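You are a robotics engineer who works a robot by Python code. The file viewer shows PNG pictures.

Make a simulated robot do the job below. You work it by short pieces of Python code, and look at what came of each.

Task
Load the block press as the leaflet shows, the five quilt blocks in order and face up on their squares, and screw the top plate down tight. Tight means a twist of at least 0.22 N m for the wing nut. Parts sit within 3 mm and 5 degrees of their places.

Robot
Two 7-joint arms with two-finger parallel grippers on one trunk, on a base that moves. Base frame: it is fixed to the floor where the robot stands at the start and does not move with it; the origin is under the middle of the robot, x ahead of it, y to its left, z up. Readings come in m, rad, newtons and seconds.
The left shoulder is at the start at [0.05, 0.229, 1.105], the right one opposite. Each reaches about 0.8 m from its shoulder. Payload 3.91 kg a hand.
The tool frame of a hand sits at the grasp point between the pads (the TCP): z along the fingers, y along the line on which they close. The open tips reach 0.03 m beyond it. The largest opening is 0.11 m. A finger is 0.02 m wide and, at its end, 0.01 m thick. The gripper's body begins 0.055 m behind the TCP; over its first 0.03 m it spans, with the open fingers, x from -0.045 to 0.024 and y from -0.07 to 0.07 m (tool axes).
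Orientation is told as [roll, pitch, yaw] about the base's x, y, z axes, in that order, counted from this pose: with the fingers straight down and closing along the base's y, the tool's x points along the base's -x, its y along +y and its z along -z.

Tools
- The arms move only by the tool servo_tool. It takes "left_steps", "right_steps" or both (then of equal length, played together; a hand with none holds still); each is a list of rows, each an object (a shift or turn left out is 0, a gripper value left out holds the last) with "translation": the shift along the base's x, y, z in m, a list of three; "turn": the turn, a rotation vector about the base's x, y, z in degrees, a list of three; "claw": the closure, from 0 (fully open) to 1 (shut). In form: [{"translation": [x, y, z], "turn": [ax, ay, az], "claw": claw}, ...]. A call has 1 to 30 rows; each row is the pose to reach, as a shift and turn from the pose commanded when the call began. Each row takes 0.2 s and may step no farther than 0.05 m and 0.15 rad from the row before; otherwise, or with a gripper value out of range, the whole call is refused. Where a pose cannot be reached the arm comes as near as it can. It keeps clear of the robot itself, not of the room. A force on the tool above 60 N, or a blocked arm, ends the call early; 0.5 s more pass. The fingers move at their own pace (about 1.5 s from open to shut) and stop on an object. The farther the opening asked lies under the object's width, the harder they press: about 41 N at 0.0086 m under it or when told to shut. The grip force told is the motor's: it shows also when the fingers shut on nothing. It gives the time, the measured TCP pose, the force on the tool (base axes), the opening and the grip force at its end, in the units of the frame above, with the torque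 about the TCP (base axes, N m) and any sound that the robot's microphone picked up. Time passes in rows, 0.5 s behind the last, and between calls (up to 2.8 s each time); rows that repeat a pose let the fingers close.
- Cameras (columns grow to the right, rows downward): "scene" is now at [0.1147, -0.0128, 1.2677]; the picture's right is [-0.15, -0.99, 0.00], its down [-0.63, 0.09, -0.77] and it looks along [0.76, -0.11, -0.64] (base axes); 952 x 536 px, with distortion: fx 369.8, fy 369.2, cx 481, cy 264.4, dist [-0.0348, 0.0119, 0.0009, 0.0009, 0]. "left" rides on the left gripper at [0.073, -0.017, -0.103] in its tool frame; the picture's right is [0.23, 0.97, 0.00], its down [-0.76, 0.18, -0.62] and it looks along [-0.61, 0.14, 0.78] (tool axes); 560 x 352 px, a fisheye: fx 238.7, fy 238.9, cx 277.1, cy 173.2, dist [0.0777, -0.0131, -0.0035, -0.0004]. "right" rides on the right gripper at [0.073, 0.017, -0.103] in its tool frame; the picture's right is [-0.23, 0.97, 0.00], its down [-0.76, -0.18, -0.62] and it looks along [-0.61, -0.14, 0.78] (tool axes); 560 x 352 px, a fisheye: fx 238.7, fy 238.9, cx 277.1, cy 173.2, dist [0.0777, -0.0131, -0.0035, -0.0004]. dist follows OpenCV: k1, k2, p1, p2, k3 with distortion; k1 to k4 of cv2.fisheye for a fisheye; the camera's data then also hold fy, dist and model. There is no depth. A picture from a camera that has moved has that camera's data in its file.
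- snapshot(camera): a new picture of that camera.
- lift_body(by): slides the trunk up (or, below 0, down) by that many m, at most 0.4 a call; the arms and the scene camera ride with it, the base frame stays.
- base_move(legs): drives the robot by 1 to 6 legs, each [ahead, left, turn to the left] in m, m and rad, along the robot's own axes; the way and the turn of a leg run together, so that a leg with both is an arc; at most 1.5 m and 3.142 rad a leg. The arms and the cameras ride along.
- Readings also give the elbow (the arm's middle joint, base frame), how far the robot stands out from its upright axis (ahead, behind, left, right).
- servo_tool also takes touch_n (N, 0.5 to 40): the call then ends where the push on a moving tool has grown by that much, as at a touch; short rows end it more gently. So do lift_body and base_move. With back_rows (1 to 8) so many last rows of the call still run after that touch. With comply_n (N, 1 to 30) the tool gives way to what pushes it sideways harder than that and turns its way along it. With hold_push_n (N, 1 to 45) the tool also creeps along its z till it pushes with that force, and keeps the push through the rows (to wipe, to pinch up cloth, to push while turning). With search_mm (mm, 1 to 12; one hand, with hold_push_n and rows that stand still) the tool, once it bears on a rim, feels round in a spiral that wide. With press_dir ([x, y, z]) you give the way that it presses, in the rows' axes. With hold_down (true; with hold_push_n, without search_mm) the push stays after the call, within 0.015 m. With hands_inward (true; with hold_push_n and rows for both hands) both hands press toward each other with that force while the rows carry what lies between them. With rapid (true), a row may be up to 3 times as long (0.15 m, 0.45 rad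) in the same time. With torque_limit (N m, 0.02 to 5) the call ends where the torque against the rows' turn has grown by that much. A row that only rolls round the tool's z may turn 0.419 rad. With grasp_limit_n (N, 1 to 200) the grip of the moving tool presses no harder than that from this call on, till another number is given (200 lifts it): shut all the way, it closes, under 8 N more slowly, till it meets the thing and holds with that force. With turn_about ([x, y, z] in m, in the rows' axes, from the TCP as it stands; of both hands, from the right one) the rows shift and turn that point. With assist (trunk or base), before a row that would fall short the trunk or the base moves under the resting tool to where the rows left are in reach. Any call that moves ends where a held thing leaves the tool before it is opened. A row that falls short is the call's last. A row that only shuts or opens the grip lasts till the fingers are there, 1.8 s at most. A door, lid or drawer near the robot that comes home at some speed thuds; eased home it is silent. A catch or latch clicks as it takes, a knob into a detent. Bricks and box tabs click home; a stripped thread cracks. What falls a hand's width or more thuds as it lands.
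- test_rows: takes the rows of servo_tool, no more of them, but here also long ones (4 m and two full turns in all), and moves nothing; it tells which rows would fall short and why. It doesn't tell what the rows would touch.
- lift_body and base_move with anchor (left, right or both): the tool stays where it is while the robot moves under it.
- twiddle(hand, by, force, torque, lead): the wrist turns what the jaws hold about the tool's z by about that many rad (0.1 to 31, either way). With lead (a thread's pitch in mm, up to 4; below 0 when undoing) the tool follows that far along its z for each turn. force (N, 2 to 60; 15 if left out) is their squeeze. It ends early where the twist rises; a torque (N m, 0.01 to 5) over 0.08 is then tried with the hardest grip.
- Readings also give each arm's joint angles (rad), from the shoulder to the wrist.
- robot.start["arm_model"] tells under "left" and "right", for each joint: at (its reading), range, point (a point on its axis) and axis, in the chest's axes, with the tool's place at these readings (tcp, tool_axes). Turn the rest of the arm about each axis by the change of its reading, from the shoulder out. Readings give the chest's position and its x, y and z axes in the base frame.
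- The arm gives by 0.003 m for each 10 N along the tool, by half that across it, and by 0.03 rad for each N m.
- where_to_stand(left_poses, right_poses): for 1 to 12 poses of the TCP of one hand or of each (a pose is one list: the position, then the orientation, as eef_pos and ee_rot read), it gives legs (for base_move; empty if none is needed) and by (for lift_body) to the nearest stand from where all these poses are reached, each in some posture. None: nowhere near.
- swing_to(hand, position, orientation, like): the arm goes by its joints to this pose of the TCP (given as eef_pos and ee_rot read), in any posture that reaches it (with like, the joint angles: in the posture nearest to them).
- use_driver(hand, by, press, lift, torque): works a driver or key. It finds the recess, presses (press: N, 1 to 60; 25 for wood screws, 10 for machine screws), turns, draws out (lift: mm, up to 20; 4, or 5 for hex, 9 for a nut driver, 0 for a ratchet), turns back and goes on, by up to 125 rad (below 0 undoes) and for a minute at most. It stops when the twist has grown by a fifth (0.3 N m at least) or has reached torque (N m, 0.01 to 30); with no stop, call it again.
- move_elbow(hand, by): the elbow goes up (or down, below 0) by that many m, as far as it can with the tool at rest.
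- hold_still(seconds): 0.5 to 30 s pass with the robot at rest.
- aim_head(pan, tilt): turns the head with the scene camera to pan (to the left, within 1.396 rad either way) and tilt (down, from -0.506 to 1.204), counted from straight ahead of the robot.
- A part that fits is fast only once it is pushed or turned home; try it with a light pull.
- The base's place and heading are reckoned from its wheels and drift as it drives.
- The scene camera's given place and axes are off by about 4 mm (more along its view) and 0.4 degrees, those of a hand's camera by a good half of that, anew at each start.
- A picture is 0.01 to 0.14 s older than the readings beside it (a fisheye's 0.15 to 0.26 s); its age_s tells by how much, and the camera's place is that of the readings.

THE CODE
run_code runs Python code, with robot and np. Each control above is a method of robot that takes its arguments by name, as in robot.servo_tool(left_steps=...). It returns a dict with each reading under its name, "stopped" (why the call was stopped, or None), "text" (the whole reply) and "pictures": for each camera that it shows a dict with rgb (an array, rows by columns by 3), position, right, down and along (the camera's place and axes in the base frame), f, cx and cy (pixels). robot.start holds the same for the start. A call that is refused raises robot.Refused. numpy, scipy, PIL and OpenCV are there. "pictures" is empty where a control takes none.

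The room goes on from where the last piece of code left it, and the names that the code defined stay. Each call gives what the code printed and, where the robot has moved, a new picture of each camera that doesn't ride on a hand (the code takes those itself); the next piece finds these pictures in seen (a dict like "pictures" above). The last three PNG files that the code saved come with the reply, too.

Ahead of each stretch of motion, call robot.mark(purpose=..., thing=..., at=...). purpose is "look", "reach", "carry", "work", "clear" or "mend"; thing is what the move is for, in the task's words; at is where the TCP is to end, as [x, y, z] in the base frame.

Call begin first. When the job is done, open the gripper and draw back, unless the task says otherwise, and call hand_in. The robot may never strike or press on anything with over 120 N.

Request:
begin()

```text
The code runs in /workdir/runs/start0.
clock: 0.0
left_eef_pos: [0.5113, 0.2225, 1.1119]
left_ee_rot: [0.0, 0.001, 0.002]
left_wrist_force: [-0.7, -0.4, -0.4]
left_wrist_torque: [0.0, 0.01, -0.01]
left_opening: 0.11
left_grasp_force: 0.2
left_joint angles: [1.988, 0.653, -1.588, 1.353, -1.29, 1.869, -2.402]
left_elbow: [0.2869, 0.4019, 1.2074]
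right_eef_pos: [0.3179, -0.1517, 1.115]
right_ee_rot: [0.0, 0.001, 0.001]
right_wrist_force: [-0.4, 0.2, 0.6]
right_wrist_torque: [0.01, 0.01, 0.03]
right_opening: 0.1101
right_grasp_force: 0.1
right_joint angles: [1.948, 0.759, -1.265, 2.08, -1.03, 1.902, -1.684]
right_elbow: [0.2685, -0.4306, 1.1997]
trunk travel left (down, up): [-0.325, 0.178]
robot x, y, heading: [-0.002, -0.0007, -0.0]
stands out: [0.558, 0.295, 0.464, 0.494]
chest position: [0.0002, 0.0011, 1.1047]
chest axes: [[1.0, 0.0, 0.0], [0.0, 1.0, 0.0], [0.0, 0.0, 1.0]]
head pan, tilt: [-0.148, 0.688]
at 0 s; pictures: scene
```

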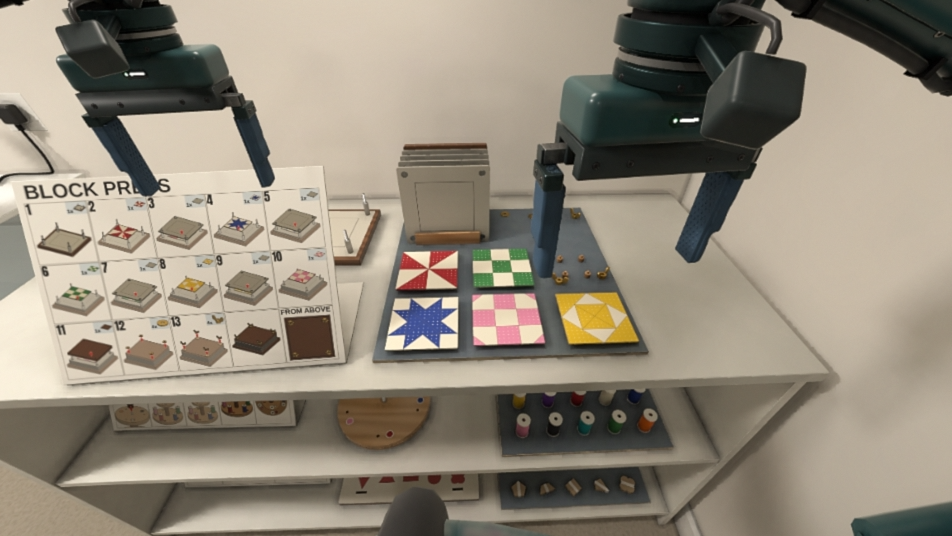

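```python
import cv2, os
from PIL import Image
print(robot.start.keys())
print(robot.start['arm_model'])
s=robot.snapshot(camera='scene'); print(s.keys()); print(s['text'])
P=s['pictures']['scene']; print({k:v for k,v in P.items() if k!='rgb'})
Image.fromarray(P['rgb']).crop((0,150,380,400)).resize((1520,1000),Image.LANCZOS).save('leaf.png')
l=robot.snapshot(camera='left')['pictures']['left']; r=robot.snapshot(camera='right')['pictures']['right']
Image.fromarray(l['rgb']).resize((1120,704),Image.LANCZOS).save('l.png')
Image.fromarray(r['rgb']).resize((1120,704),Image.LANCZOS).save('r.png')
print({k:v for k,v in l.items() if k!='rgb'})
print({k:v for k,v in r.items() if k!='rgb'})
```

```text
dict_keys(['stopped', 'text', 'clock', 'left_eef_pos', 'left_ee_rot', 'left_wrist_force', 'left_wrist_torque', 'left_opening', 'left_grasp_force', 'left_joint angles', 'left_elbow', 'right_eef_pos', 'right_ee_rot', 'right_wrist_force', 'right_wrist_torque', 'right_opening', 'right_grasp_force', 'right_joint angles', 'right_elbow', 'trunk travel left (down, up)', 'robot x, y, heading', 'stands out', 'chest position', 'chest axes', 'head pan, tilt', 'pictures', 'arm_model'])
{'left': {'at': [1.98741, 0.65328, -1.58773, 1.35263, -1.2905, 1.8696, -2.4014], 'range': [[-1.15192, 2.96706], [-0.40143, 2.56563], [-2.56563, 2.56563], [0.03491, 2.51327], [-2.86234, 2.86234], [-2.00713, 2.00713], [-3.00197, 3.00197]], 'point': [[0.05, 0.1646, 0.0], [0.05, 0.229, 0.0], [0.1175, 0.2855, 0.0299], [0.2864, 0.4015, 0.1042], [0.3659, 0.3551, 0.1378], [0.51, 0.2238, 0.1978], [0.51, 0.2237, 0.1428]], 'axis': [[0.0, -1.0, 0.0], [-0.4046, 0.0, 0.9145], [-0.7262, -0.6078, -0.3213], [0.3951, 0.0134, -0.9185], [-0.7065, 0.6436, -0.2945], [0.6736, 0.7391, -0.0007], [0.0004, 0.0006, 1.0]], 'slides': [False, False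, False, False, False, False, False], 'tcp': [0.51, 0.2237, 0.0078], 'tool_axes': [[-1.0, -0.0012, 0.0004], [-0.0012, 1.0, -0.0006], [-0.0004, -0.0006, -1.0]]}, 'right': {'at': [1.94726, 0.75939, -1.26536, 2.08026, -1.03009, 1.90154, -1.68459], 'range': [[-1.15192, 2.96706], [-0.40143, 2.56563], [-2.56563, 2.56563], [0.03491, 2.51327], [-2.86234, 2.86234], [-2.00713, 2.00713], [-3.00197, 3.00197]], 'point': [[0.05, -0.1646, 0.0], [0.05, -0.229, 0.0], [0.1127, -0.293, 0.0248], [0.2691, -0.4286, 0.0931], [0.2961, -0.3437, 0.134], [0.318, -0.152, 0.2003], [0.318, -0.152, 0.1453]], 'axis': [[0.0, -1.0, 0.0], [0.3677, 0.0, -0.9299], [0.6745, -0.6884, 0.2667], [-0.5432, -0.2181, 0.8108], [0.1076, 0.9396, 0.3249], [-0.9935, 0.1138, -0.0001], [0.0001, 0.0001, -1.0]], 'slides': [False, False, False, False, False, False, False], 'tcp': [0.318, -0.152, 0.0103], 'tool_axes': [[-1.0, 0.0002, -0.0001], [0.0002, 1.0, 0.0001], [0.0001, 0.0001, -1.0]]}}
dict_keys(['stopped', 'text', 'taken', 'pictures'])
taken
{'position': array([ 0.1147, -0.0128,  1.2677]), 'right': array([-0.148, -0.989,  0.   ]), 'down': array([-0.628 ,  0.094 , -0.7725]), 'along': array([ 0.764 , -0.1143, -0.635 ]), 'f': 369.8, 'cx': 481.0, 'cy': 264.4, 'fy': 369.2, 'dist': array([-0.0348,  0.0119,  0.0009,  0.0009,  0.    ]), 'model': 'radial', 'age_s': 0.019}
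{'position': array([0.4387, 0.2066, 1.2153]), 'right': array([-2.289e-01,  9.735e-01, -5.000e-04]), 'down': array([0.762 , 0.1796, 0.6221]), 'along': array([ 0.6057,  0.1419, -0.7829]), 'f': 238.7, 'cx': 277.1, 'cy': 173.2, 'fy': 238.9, 'dist': array([ 0.0777, -0.0131, -0.0035, -0.0004]), 'model': 'fisheye', 'age_s': 0.178}
{'position': array([ 0.2438, -0.1333,  1.2174]), 'right': array([0.2292, 0.9734, 0.    ]), 'down': array([ 0.7616, -0.1793,  0.6227]), 'along': array([ 0.6061, -0.1426, -0.7824]), 'f': 238.7, 'cx': 277.1, 'cy': 173.2, 'fy': 238.9, 'dist': array([ 0.0777, -0.0131, -0.0035, -0.0004]), 'model': 'fisheye', 'age_s': 0.244}
at 0 s; pictures: leaf.png, l.png, r.png
```

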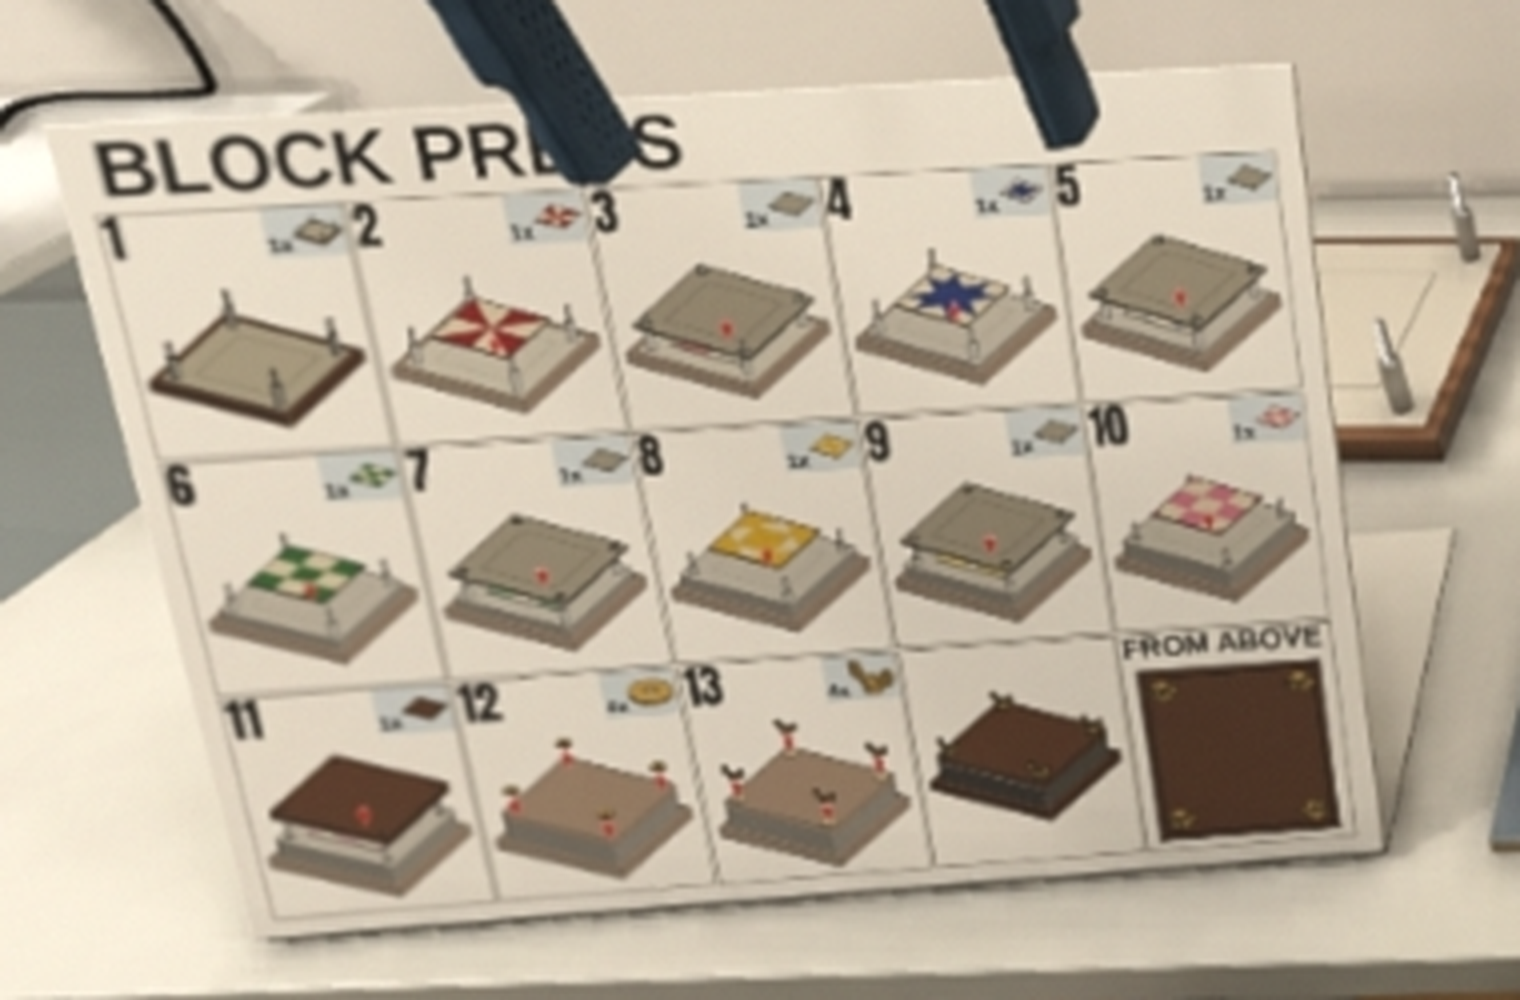

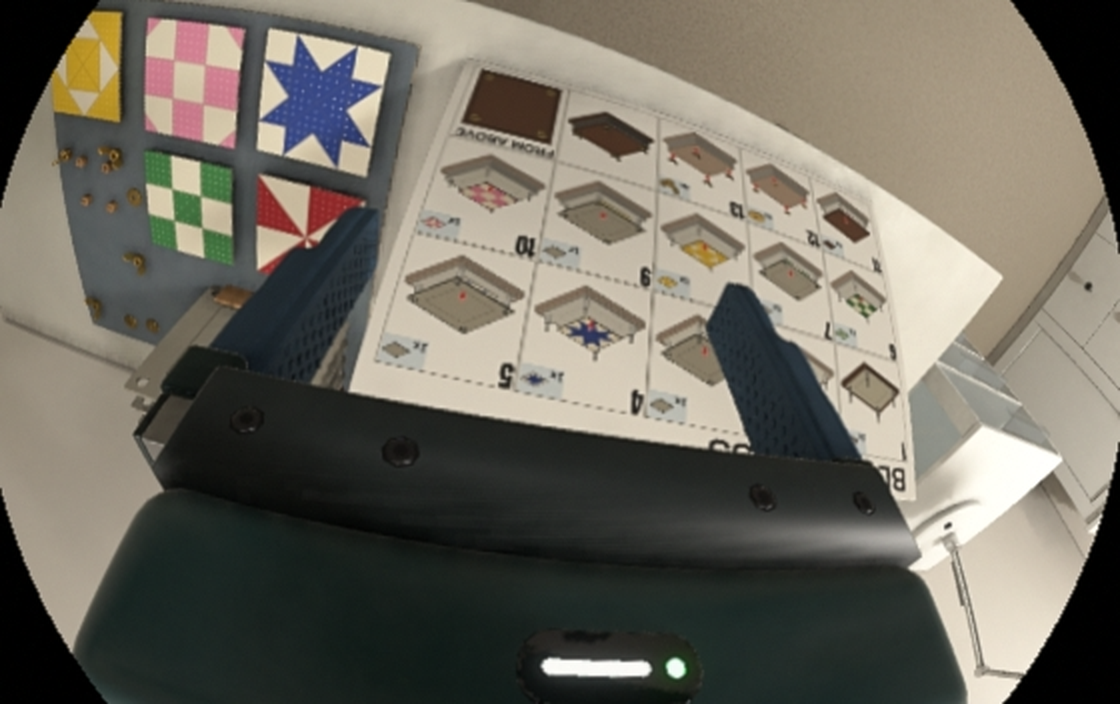

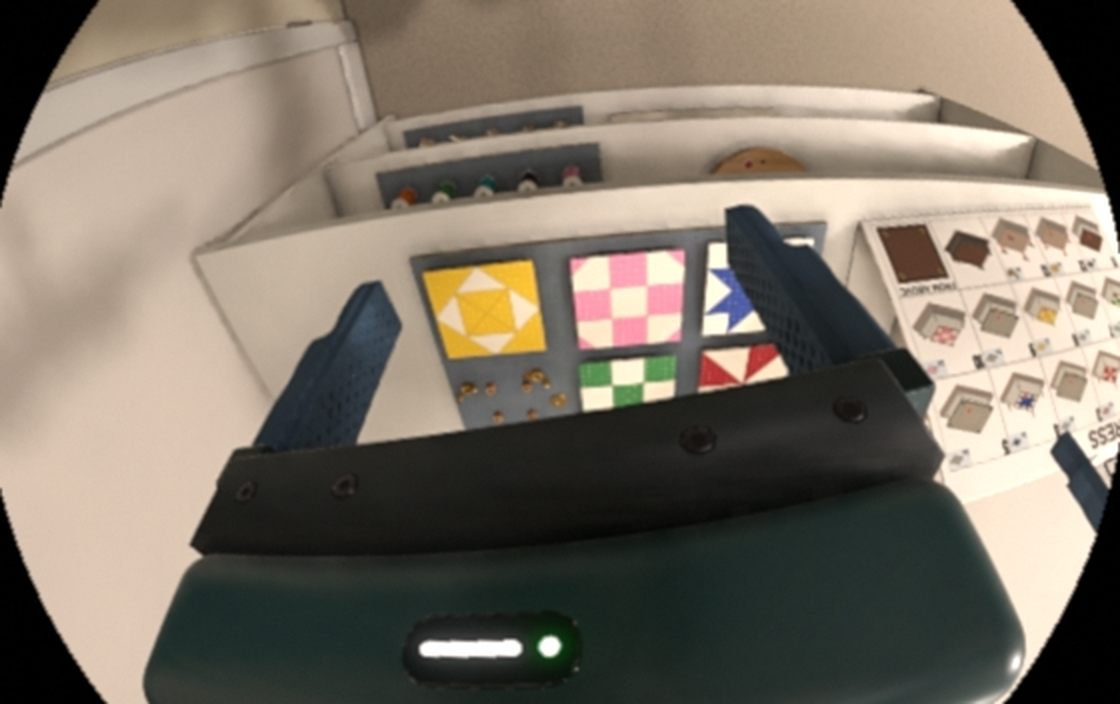

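```python
from scipy.spatial.transform import Rotation as Rot
from scipy.optimize import least_squares
np.set_printoptions(precision=4,suppress=True,linewidth=150)
def camR(P): 
    R=np.stack([P['right'],P['down'],P['along']],1)
    u,_,vt=np.linalg.svd(R); return u@vt
def Kmat(P): return np.array([[P['f'],0,P['cx']],[0,P['fy'],P['cy']],[0,0,1.]])
def rays(P,uv):
    uv=np.asarray(uv,float).reshape(-1,1,2)
    if P['model']=='fisheye':
        n=cv2.fisheye.undistortPoints(uv,Kmat(P),np.asarray(P['dist'],float))
    else:
        n=cv2.undistortPointsIter(uv,Kmat(P),np.asarray(P['dist'],float),None,None,(3,50,1e-9))
    n=n.reshape(-1,2); d=np.c_[n,np.ones(len(n))]@camR(P).T
    return d/np.linalg.norm(d,axis=1,keepdims=True)
def proj(P,X):
    X=np.asarray(X,float).reshape(-1,3); c=(X-P['position'])@camR(P)
    if P['model']=='fisheye':
        r=np.hypot(c[:,0],c[:,1]); th=np.arctan2(r,c[:,2]); k=P['dist']
        td=th*(1+k[0]*th**2+k[1]*th**4+k[2]*th**6+k[3]*th**8); s=td/np.maximum(r,1e-12)
        return np.c_[P['f']*c[:,0]*s+P['cx'],P['fy']*c[:,1]*s+P['cy']]
    x=c[:,0]/c[:,2]; y=c[:,1]/c[:,2]; k1,k2,p1,p2,k3=P['dist']; r2=x*x+y*y; g=1+k1*r2+k2*r2**2+k3*r2**3
    return np.c_[P['f']*(x*g+2*p1*x*y+p2*(r2+2*x*x))+P['cx'],P['fy']*(y*g+p1*(r2+2*y*y)+2*p2*x*y)+P['cy']]
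def onz(P,uv,z):
    d=rays(P,uv); t=(z-P['position'][2])/d[:,2]; return P['position']+d*t[:,None]
def tri(obs):
    A=np.zeros((3,3)); b=np.zeros(3)
    for P,uv in obs:
        d=rays(P,uv)[0]; M=np.eye(3)-np.outer(d,d); A+=M; b+=M@P['position']
    X=np.linalg.solve(A,b)
    return X,[np.round(proj(P,X)[0]-uv,1) for P,uv in obs]
def crop(P,box,sc,name,grid=10,pts=None):
    x0,y0,x1,y1=box
    im=P['rgb'] if isinstance(P,dict) else P
    im=np.ascontiguousarray(np.clip(im,0,255).astype(np.uint8)[y0:y1,x0:x1]); im=cv2.resize(im,None,fx=sc,fy=sc,interpolation=cv2.INTER_CUBIC)
    if grid:
        for x in range((x0//grid+1)*grid,x1,grid):
            X=int((x-x0+.5)*sc); cv2.line(im,(X,0),(X,8),(255,0,0),1)
            if x%(2*grid)==0: cv2.putText(im,str(x),(X-14,22),0,0.45,(255,0,0),1)
        for y in range((y0//grid+1)*grid,y1,grid):
            Y=int((y-y0+.5)*sc); cv2.line(im,(0,Y),(8,Y),(255,0,0),1)
            if y%(2*grid)==0: cv2.putText(im,str(y),(10,Y+5),0,0.45,(255,0,0),1)
    if pts is not None:
        for p in pts: cv2.drawMarker(im,(int(round((p[0]-x0+.5)*sc-.5)),int(round((p[1]-y0+.5)*sc-.5))),(0,255,255),cv2.MARKER_CROSS,9,1)
    Image.fromarray(im).save(name)
def avgshot(cam,n=6):
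    L=[robot.snapshot(camera=cam)['pictures'][cam] for i in range(n)]
    P=dict(L[-1]); P['rgb']=np.mean([p['rgb'].astype(float) for p in L],0); return P
S0=avgshot('scene'); L0=avgshot('left'); R0=avgshot('right')
crop(S0,(320,130,500,280),8,'a.png')
crop(S0,(480,190,660,370),7,'b.png')
crop(L0,(0,0,220,220),6,'c.png')
```

```text
at 0 s; pictures: a.png, b.png, c.png
```

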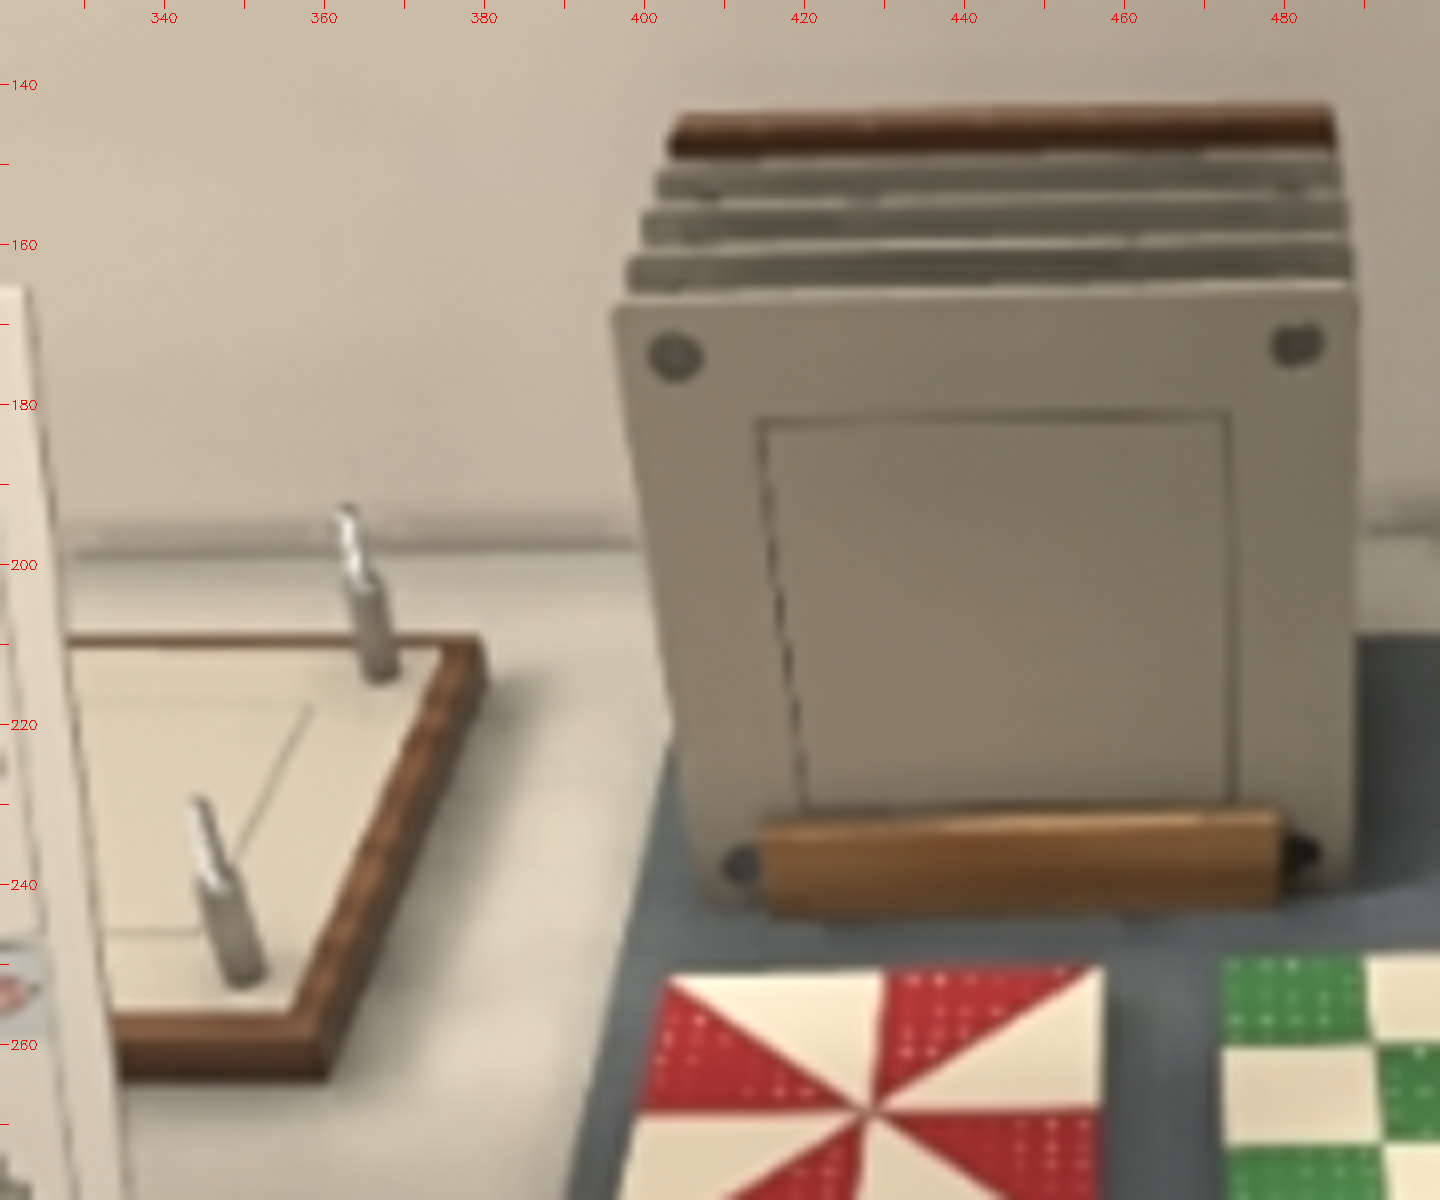

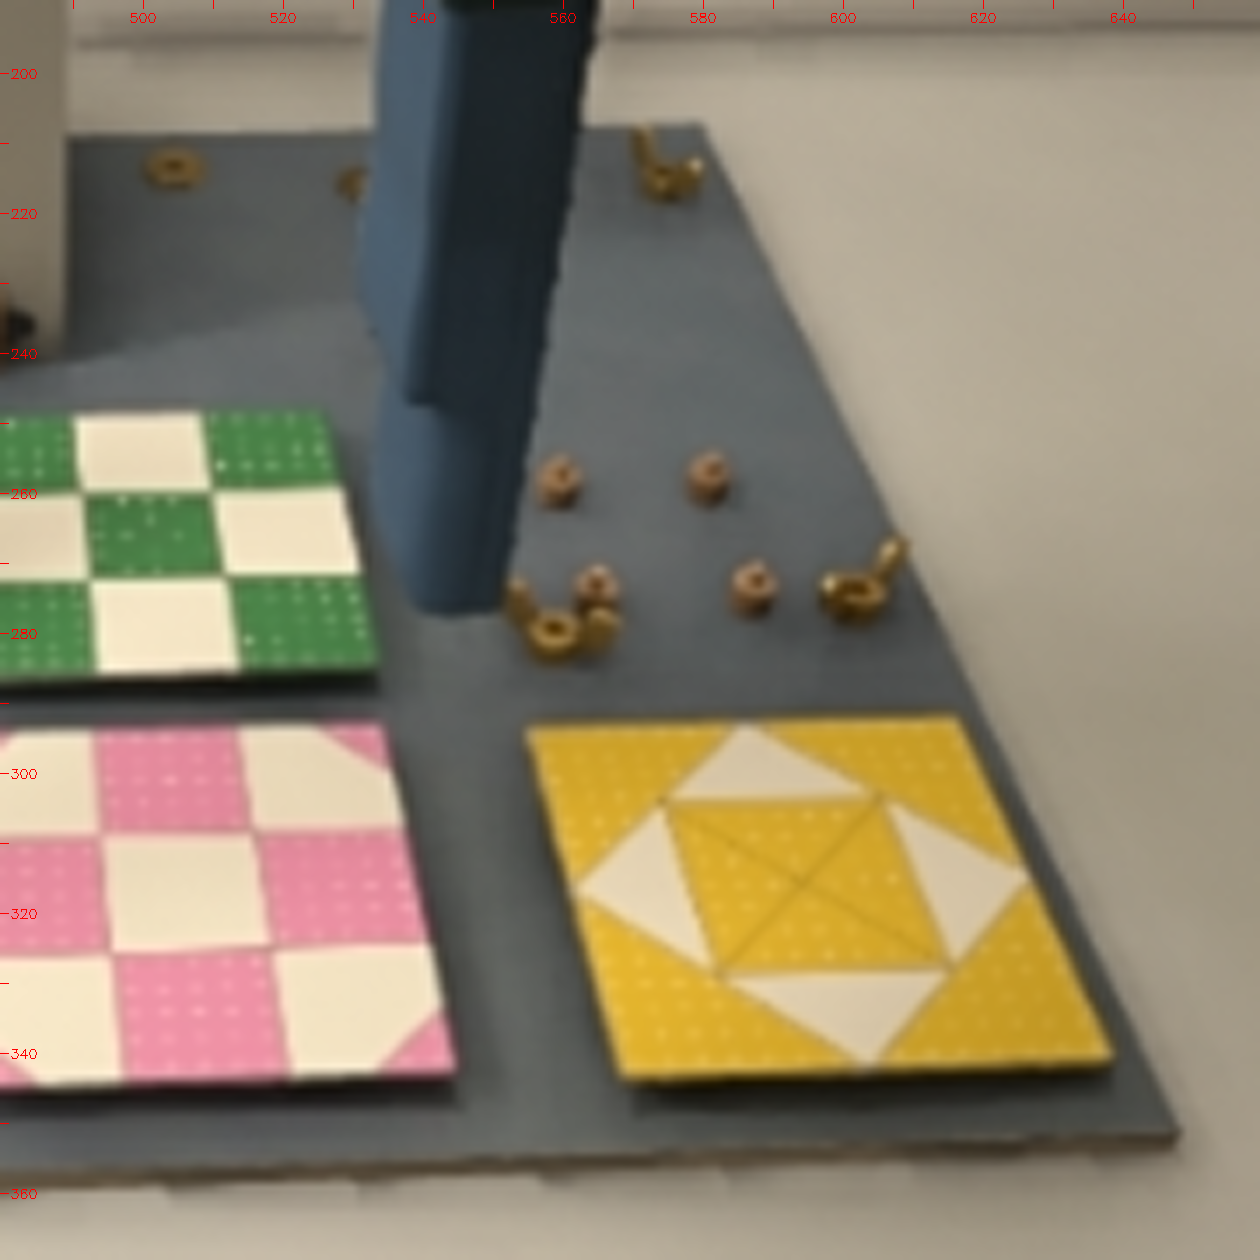

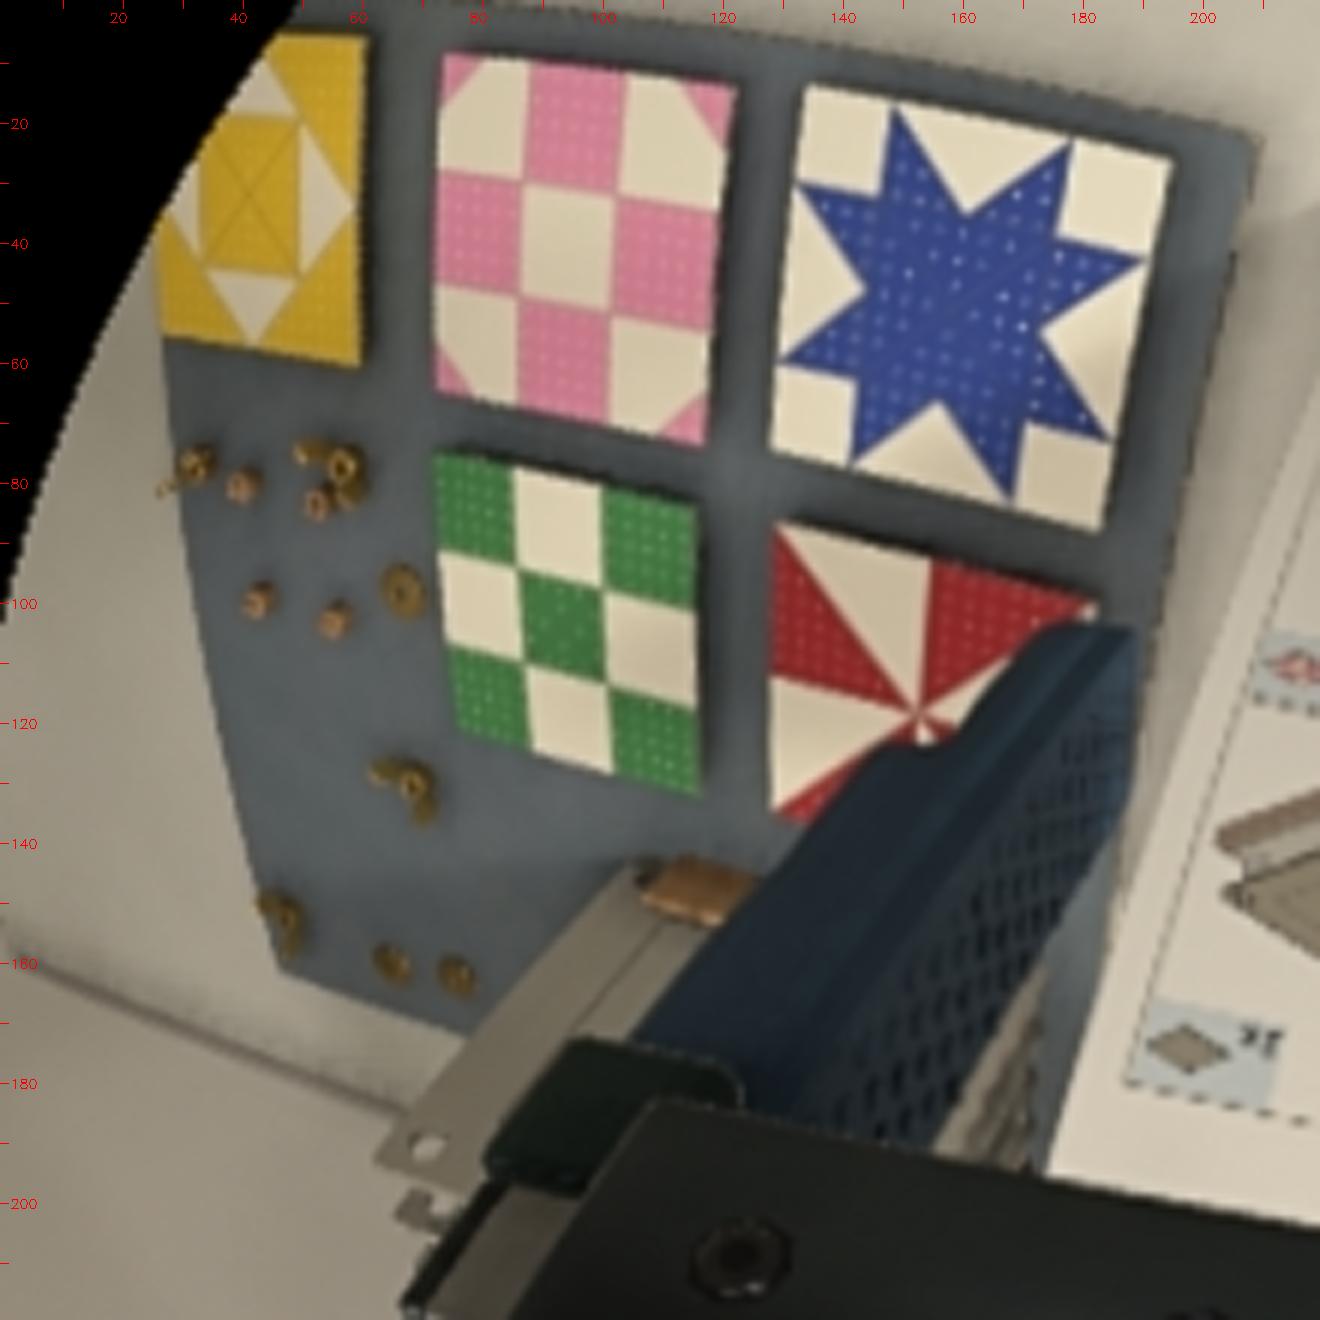

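```python
crop(R0,(190,100,430,220),6,'a.png')
crop(S0,(365,235,565,370),7,'b.png')
print(tri([(S0,(534.5,293)),(L0,(72,64.5))]))
print(tri([(S0,(544.7,342.7)),(L0,(73.5,8))]))
print(tri([(S0,(526,248)),(L0,(75.3,121))]))
print(tri([(S0,(533.5,285)),(L0,(72,75))]))
print(tri([(S0,(428,268)),(L0,(152.3,119))]))
print(tri([(S0,(504.3,213)),(L0,(75.5,162))]))
print(tri([(S0,(559.5,257.3)),(L0,(55,102.6))]))
print(tri([(S0,(481.5,172)),(L0,(70.5,190))]))
```

```text
(array([ 0.5794, -0.1809,  0.8041]), [array([ 0.4, -0.7]), array([ 0.6, -0.5])])
(array([ 0.4664, -0.1673,  0.8047]), [array([ 0.4, -0.6]), array([ 0.5, -0.4])])
(array([ 0.7114, -0.1975,  0.8063]), [array([ 0.3, -0.7]), array([ 0.5, -0.5])])
(array([ 0.6024, -0.1854,  0.8028]), [array([ 0.5, -0.9]), array([ 0.7, -0.6])])
(array([0.6772, 0.0069, 0.8052]), [array([ 0.4, -0.6]), array([ 0.5, -0.4])])
(array([ 0.7707, -0.1628,  0.8659]), [array([ 1.2, -3.7]), array([ 2.3, -2.9])])
(array([ 0.6738, -0.2579,  0.8026]), [array([ 0.1, -0.2]), array([ 0.1, -0.1])])
(array([ 0.7631, -0.111 ,  0.9584]), [array([ 0.1, -0.5]), array([ 0.3, -0.4])])
at 0 s; pictures: a.png, b.png
```

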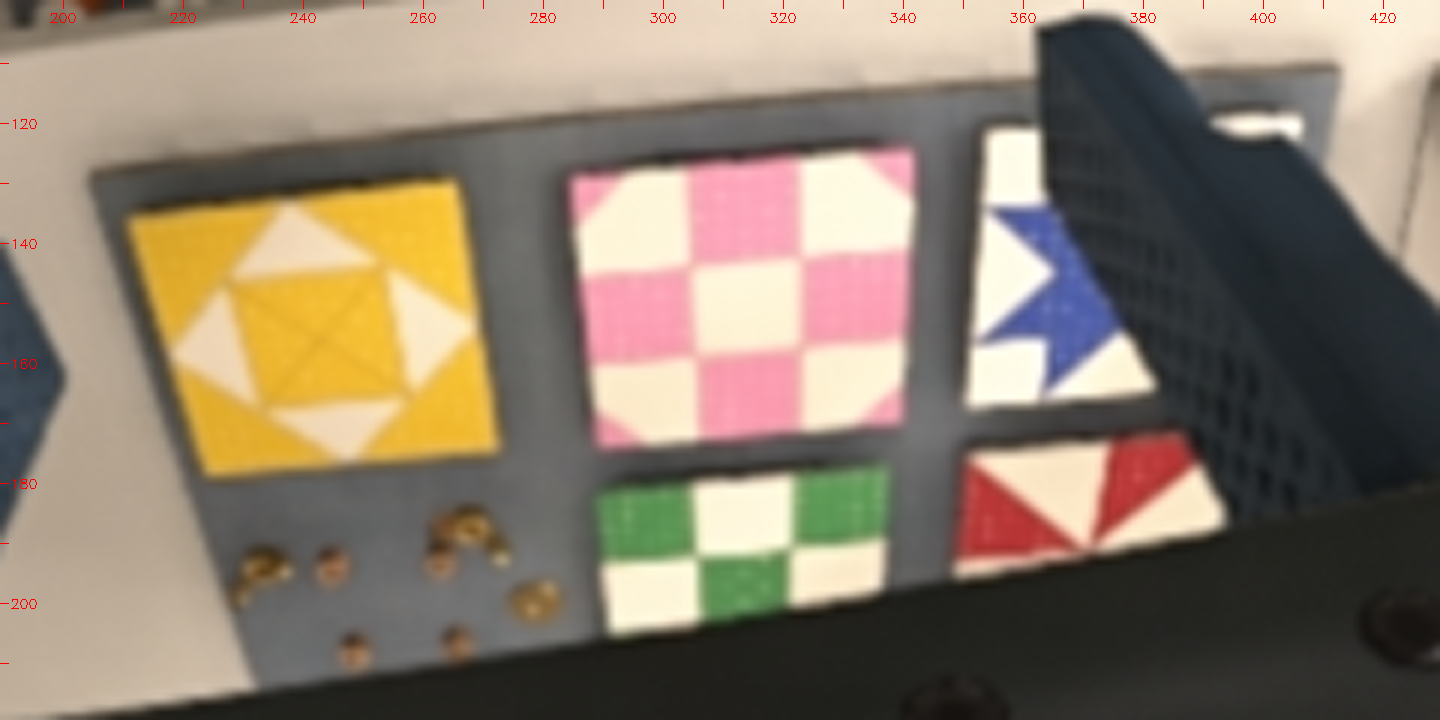

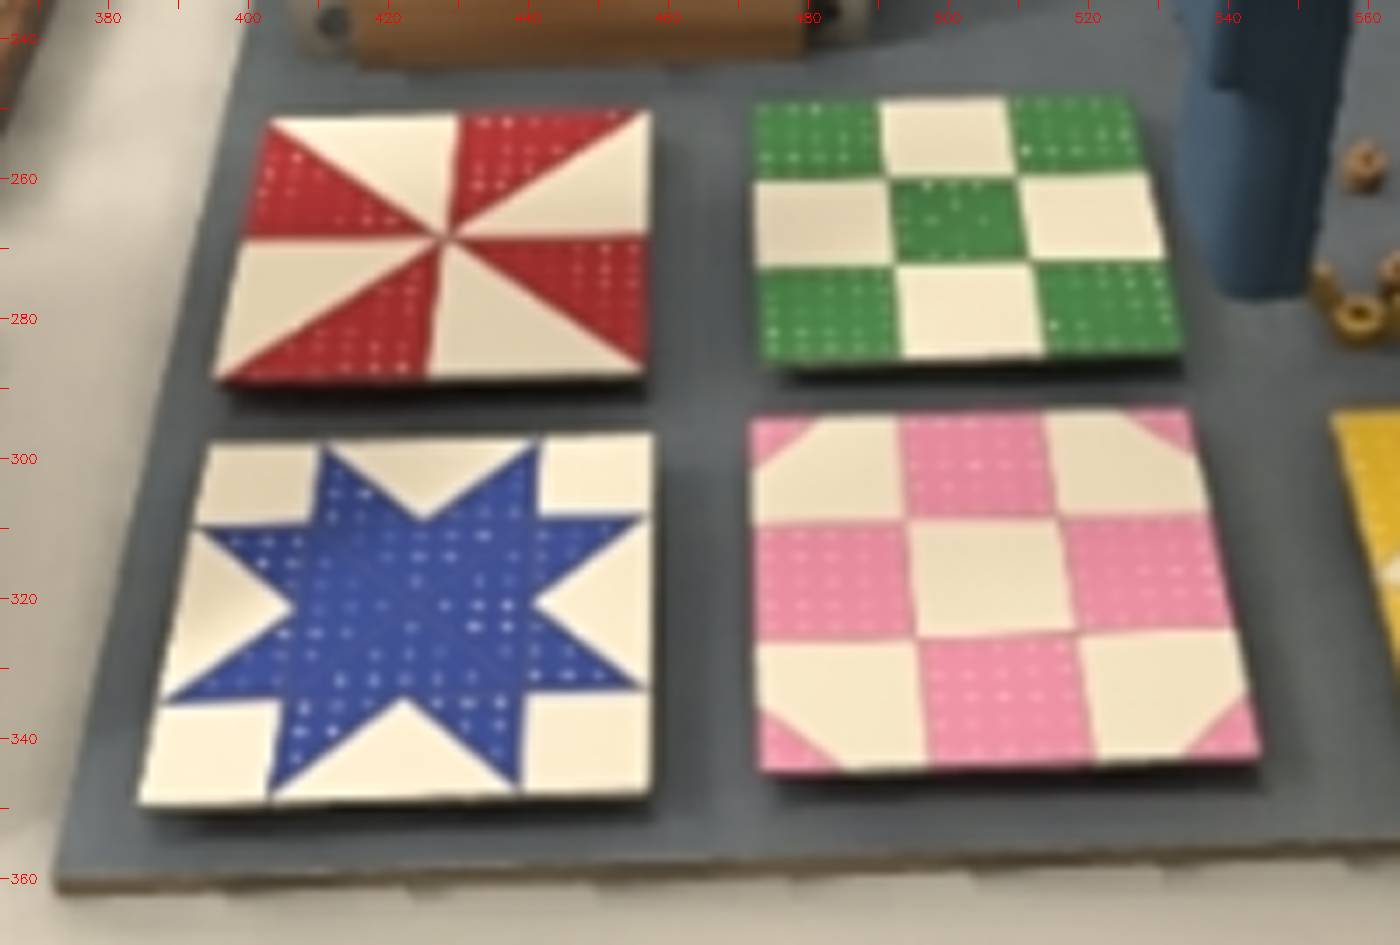

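```python
def px(o,sc,pts): return np.array(pts,float)/sc+np.array(o)-0.5
# order: far-left, far-right, near-right, near-left
Sb={'red':px((365,235),7,[(268,119),(651,110),(644,373),(214,381)]),
'green':px((365,235),7,[(753,101),(1127,94),(1184,353),(762,363)]),
'blue':px((365,235),7,[(210,442),(655,432),(650,791),(137,803)]),
'pink':px((365,235),7,[(750,416),(1187,408),(1261,757),(759,771)]),
'yellow':px((480,190),7,[(526,731),(958,715),(1114,1057),(620,1079)])}
Lb={'pink':px((0,0),6,[(705,447),(435,389),(444,51),(737,87)]),
'blue':px((0,0),6,[(1100,531),(770,449),(806,83),(1173,159)]),
'green':px((0,0),6,[(701,797),(455,727),(433,451),(695,505)])}
Rb={'pink':px((190,100),6,[(902,423),(597,449),(570,177),(915,148)]),
'yellow':px((190,100),6,[(500,450),(205,477),(128,217),(458,179)])}
for k in Sb:
    X=[]
    for i in range(4):
        ob=[(S0,Sb[k][i])]
        if k in Lb: ob.append((L0,Lb[k][i]))
        if k in Rb: ob.append((R0,Rb[k][i]))
        if len(ob)>1:
            x,e=tri(ob); X.append(x); print(k,i,x,e)
    if X:
        X=np.array(X); print('sides',np.linalg.norm(X-np.roll(X,1,0),axis=1))
for k in Sb:
    X=onz(S0,Sb[k],0.804); print(k,X.mean(0),np.linalg.norm(X-np.roll(X,1,0),axis=1), np.degrees(np.arctan2(*(X[0]+X[1]-X[2]-X[3])[[1,0]])))
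```

```text
green 0 [ 0.7252 -0.0857  0.8049] [array([ 0.1, -0.3]), array([ 0.2, -0.2])]
green 1 [ 0.7096 -0.1958  0.8079] [array([ 0.3, -0.6]), array([ 0.5, -0.5])]
green 2 [ 0.6013 -0.1852  0.8039] [array([ 0.5, -0.9]), array([ 0.7, -0.6])]
green 3 [ 0.6125 -0.0735  0.8042] [array([ 0.3, -0.4]), array([ 0.4, -0.3])]
sides [0.1134 0.1113 0.1089 0.1123]
blue 0 [0.6028 0.0696 0.8048] [array([ 0.2, -0.3]), array([ 0.3, -0.2])]
blue 1 [ 0.5904 -0.043   0.8046] [array([ 0.3, -0.5]), array([ 0.4, -0.3])]
blue 2 [ 0.4777 -0.0306  0.8042] [array([ 0.4, -0.5]), array([ 0.5, -0.3])]
blue 3 [0.4903 0.0824 0.8043] [array([ 0.3, -0.3]), array([ 0.3, -0.2])]
sides [0.1132 0.1134 0.1134 0.1137]
pink 0 [ 0.5925 -0.069   0.8018] [array([1. , 0.6]), array([ 0.6, -0.6]), array([0.6, 1.1])]
pink 1 [ 0.5793 -0.1826  0.8014] [array([1.6, 0.5]), array([ 0.8, -0.8]), array([0.9, 1.2])]
pink 2 [ 0.4655 -0.1689  0.8021] [array([1.4, 0.8]), array([ 0.8, -1. ]), array([0.8, 1.7])]
pink 3 [ 0.4791 -0.0559  0.8009] [array([0.9, 0.9]), array([ 0.5, -0.7]), array([0.5, 1.4])]
sides [0.1141 0.1144 0.1146 0.1138]
yellow 0 [ 0.5721 -0.2184  0.799 ] [array([1.1, 1. ]), array([0.9, 0.8])]
yellow 1 [ 0.5522 -0.3273  0.8082] [array([1.8, 1. ]), array([1.3, 0.7])]
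yellow 2 [ 0.4334 -0.3067  0.8209] [array([2. , 0.8]), array([1.4, 0.6])]
yellow 3 [ 0.4533 -0.2025  0.8077] [array([1.6, 1.1]), array([1.2, 0.8])]
sides [0.1201 0.1111 0.1212 0.1069]
red [0.6755 0.0076 0.804 ] [0.113  0.1131 0.1141 0.1125] -6.470886889396345
green [ 0.6622 -0.1346  0.804 ] [0.1147 0.1116 0.1143 0.1115] -6.269450561656702
blue [0.54   0.0202 0.804 ] [0.1137 0.1134 0.1138 0.1135] -6.383614992753197
pink [ 0.5288 -0.1168  0.804 ] [0.1141 0.1128 0.1132 0.1127] -6.402058378329155
yellow [ 0.5087 -0.2652  0.804 ] [0.1123 0.1136 0.1123 0.1136] -6.496029915589468
at 0 s; pictures: none, as the robot has not moved
```

```python
print('mat near-left',tri([(S0,px((365,235),7,[(54,876)])[0]),(L0,px((0,0),6,[(1258,135)])[0])]))
print('mat far-right',tri([(S0,px((480,190),7,[(705,124)])[0]),(L0,px((0,0),6,[(281,969)])[0])]))
zt=0.787
print('table front',onz(S0,[(0,400),(400,389),(829,374)],zt),'back',onz(S0,[(340,199),(500,196),(672,194)],zt))
print('press',onz(S0,[(360.5,264.5),(380.5,215.5)],zt))
for z in (0.80,0.805,0.81):
  print(z,'press top',onz(S0,[(360,258),(379.5,209)],z),'posts',onz(S0,[(350,251),(367,213.5)],z))
print('leaf bottom',onz(S0,[(346,362),(66,385),(363,282)],zt))
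print('leaf TR',tri([(S0,(323.5,166)),(L0,(173,199))]))
print('leaf TL',tri([(S0,(12,181)),(L0,(457,250))]))
print('leaf BR',tri([(S0,(346,362)),(L0,(235,28))]))
print('rack',onz(S0,[(415.5,244.5),(480,243)],0.792))
crop(L0,(150,0,560,352),3,'a.png')
crop(S0,(0,160,380,400),4,'b.png')
```

```text
mat near-left (array([0.482 , 0.1021, 0.7926]), [array([ 0.2, -0.2]), array([ 0.2, -0.1])])
mat far-right (array([ 0.8745, -0.3781,  0.7924]), [array([ 0.1, -0.3]), array([ 0.2, -0.2])])
table front [[ 0.4923  0.6327  0.787 ]
 [ 0.4275  0.0598  0.787 ]
 [ 0.3539 -0.5859  0.787 ]] back [[ 1.0169  0.2278  0.787 ]
 [ 0.9682 -0.1914  0.787 ]
 [ 0.9136 -0.6531  0.787 ]]
press [[0.7295 0.1457 0.787 ]
 [0.9167 0.1164 0.787 ]]
0.8 press top [[0.7345 0.1446 0.8   ]
 [0.926  0.1172 0.8   ]] posts [[0.762  0.1679 0.8   ]
 [0.9093 0.1458 0.8   ]]
0.805 press top [[0.7279 0.1429 0.805 ]
 [0.9173 0.1158 0.805 ]] posts [[0.7551 0.166  0.805 ]
 [0.9008 0.1441 0.805 ]]
0.81 press top [[0.7213 0.1412 0.81  ]
 [0.9087 0.1145 0.81  ]] posts [[0.7481 0.1641 0.81  ]
 [0.8923 0.1424 0.81  ]]
leaf bottom [[0.4873 0.1441 0.787 ]
 [0.5048 0.5571 0.787 ]
 [0.6738 0.1354 0.787 ]]
leaf TR (array([0.6323, 0.1367, 1.0445]), [array([-0.5,  1.1]), array([-1.1,  1.1])])
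leaf TL (array([0.6576, 0.5556, 1.0449]), [array([-0.9, -0.4]), array([-0.4, -0.3])])
leaf BR (array([0.4864, 0.1447, 0.7873]), [array([-0.5,  0.4]), array([-0.5,  0.2])])
rack [[ 0.7756  0.0322  0.792 ]
 [ 0.7601 -0.1072  0.792 ]]
at 0 s; pictures: a.png, b.png
```

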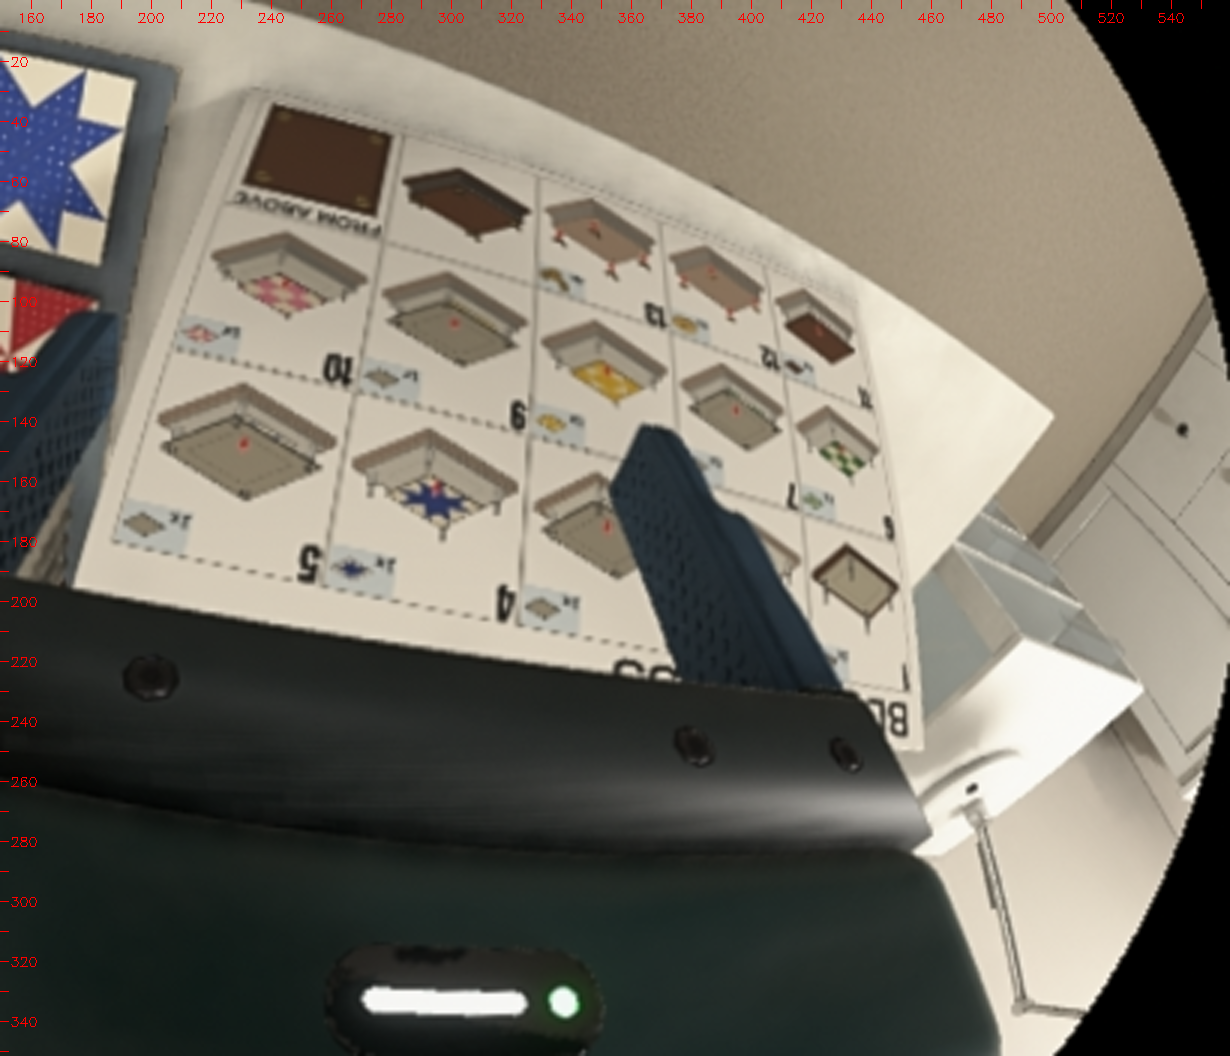

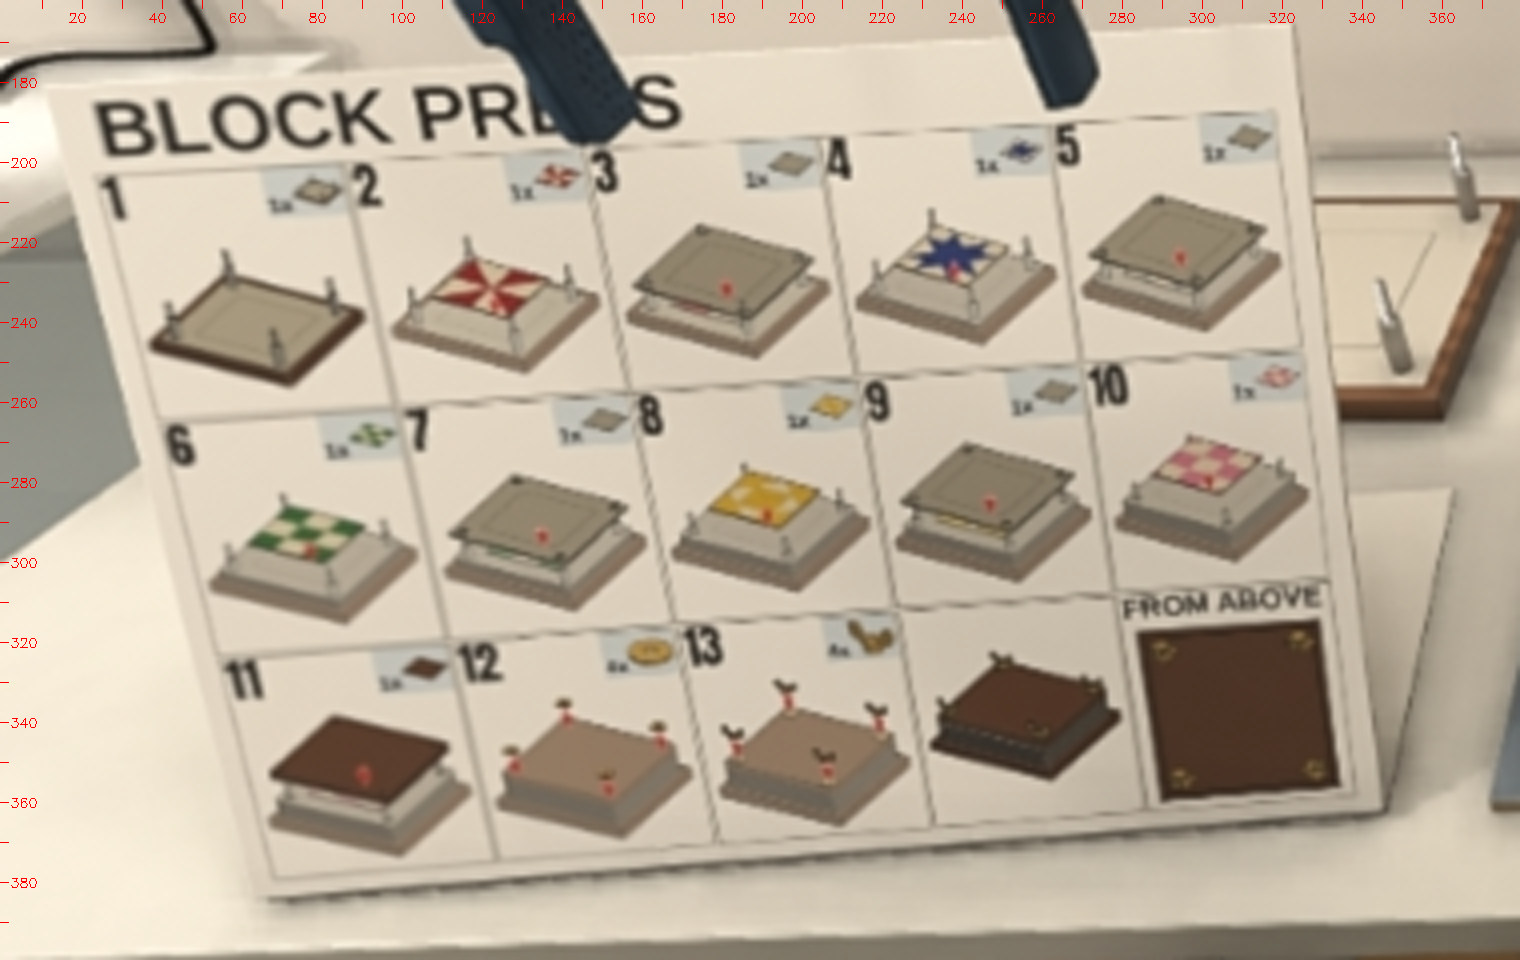

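```python
for p in ([0.92,0.29,0.88],[0.90,0.144,0.88],[0.755,0.166,0.88],[0.88,-0.37,0.83]):
  for h in ('left_poses','right_poses'):
    try:
        r=robot.where_to_stand(**{h:[p+[0,0,0]]}); print(p,h,r['text'])
    except Exception as e: print(p,h,e)
try:
    r=robot.where_to_stand(left_poses=[[0.845,0.29,0.84,0,-0.5,0]],right_poses=[[0.825,0.15,0.84,0,-0.5,0]]); print(r)
except Exception as e: print(e)
crop(S0,(300,440,600,536),4,'a.png')
crop(S0,(500,0,952,300),3,'b.png')
crop(S0,(20,0,320,210),4,'c.png')
```

```text
[0.92, 0.29, 0.88] left_poses legs: [[0.15, 0.3, 0.0], [0.0, 0.0, -1.047]]
by: 0.0
[0.92, 0.29, 0.88] right_poses legs: [[0.15, 0.3, 0.0], [0.0, 0.0, 1.047]]
by: 0.0
[0.9, 0.144, 0.88] left_poses legs: [[0.15, 0.3, 0.0], [0.0, 0.0, -1.571]]
by: 0.0
[0.9, 0.144, 0.88] right_poses legs: [[0.15, 0.3, 0.0], [0.0, 0.0, 1.047]]
by: 0.0
[0.755, 0.166, 0.88] left_poses legs: [[0.075, 0.0, 0.0], [0.0, 0.0, -1.047]]
by: 0.0
[0.755, 0.166, 0.88] right_poses legs: [[0.075, 0.075, 0.0], [0.0, 0.0, 1.047]]
by: 0.0
[0.88, -0.37, 0.83] left_poses legs: None
by: None
[0.88, -0.37, 0.83] right_poses legs: None
by: None
{'stopped': None, 'text': 'legs: None\nby: None', 'legs': None, 'by': None, 'pictures': {}}
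at 0 s; pictures: scene, a.png, b.png, c.png
```

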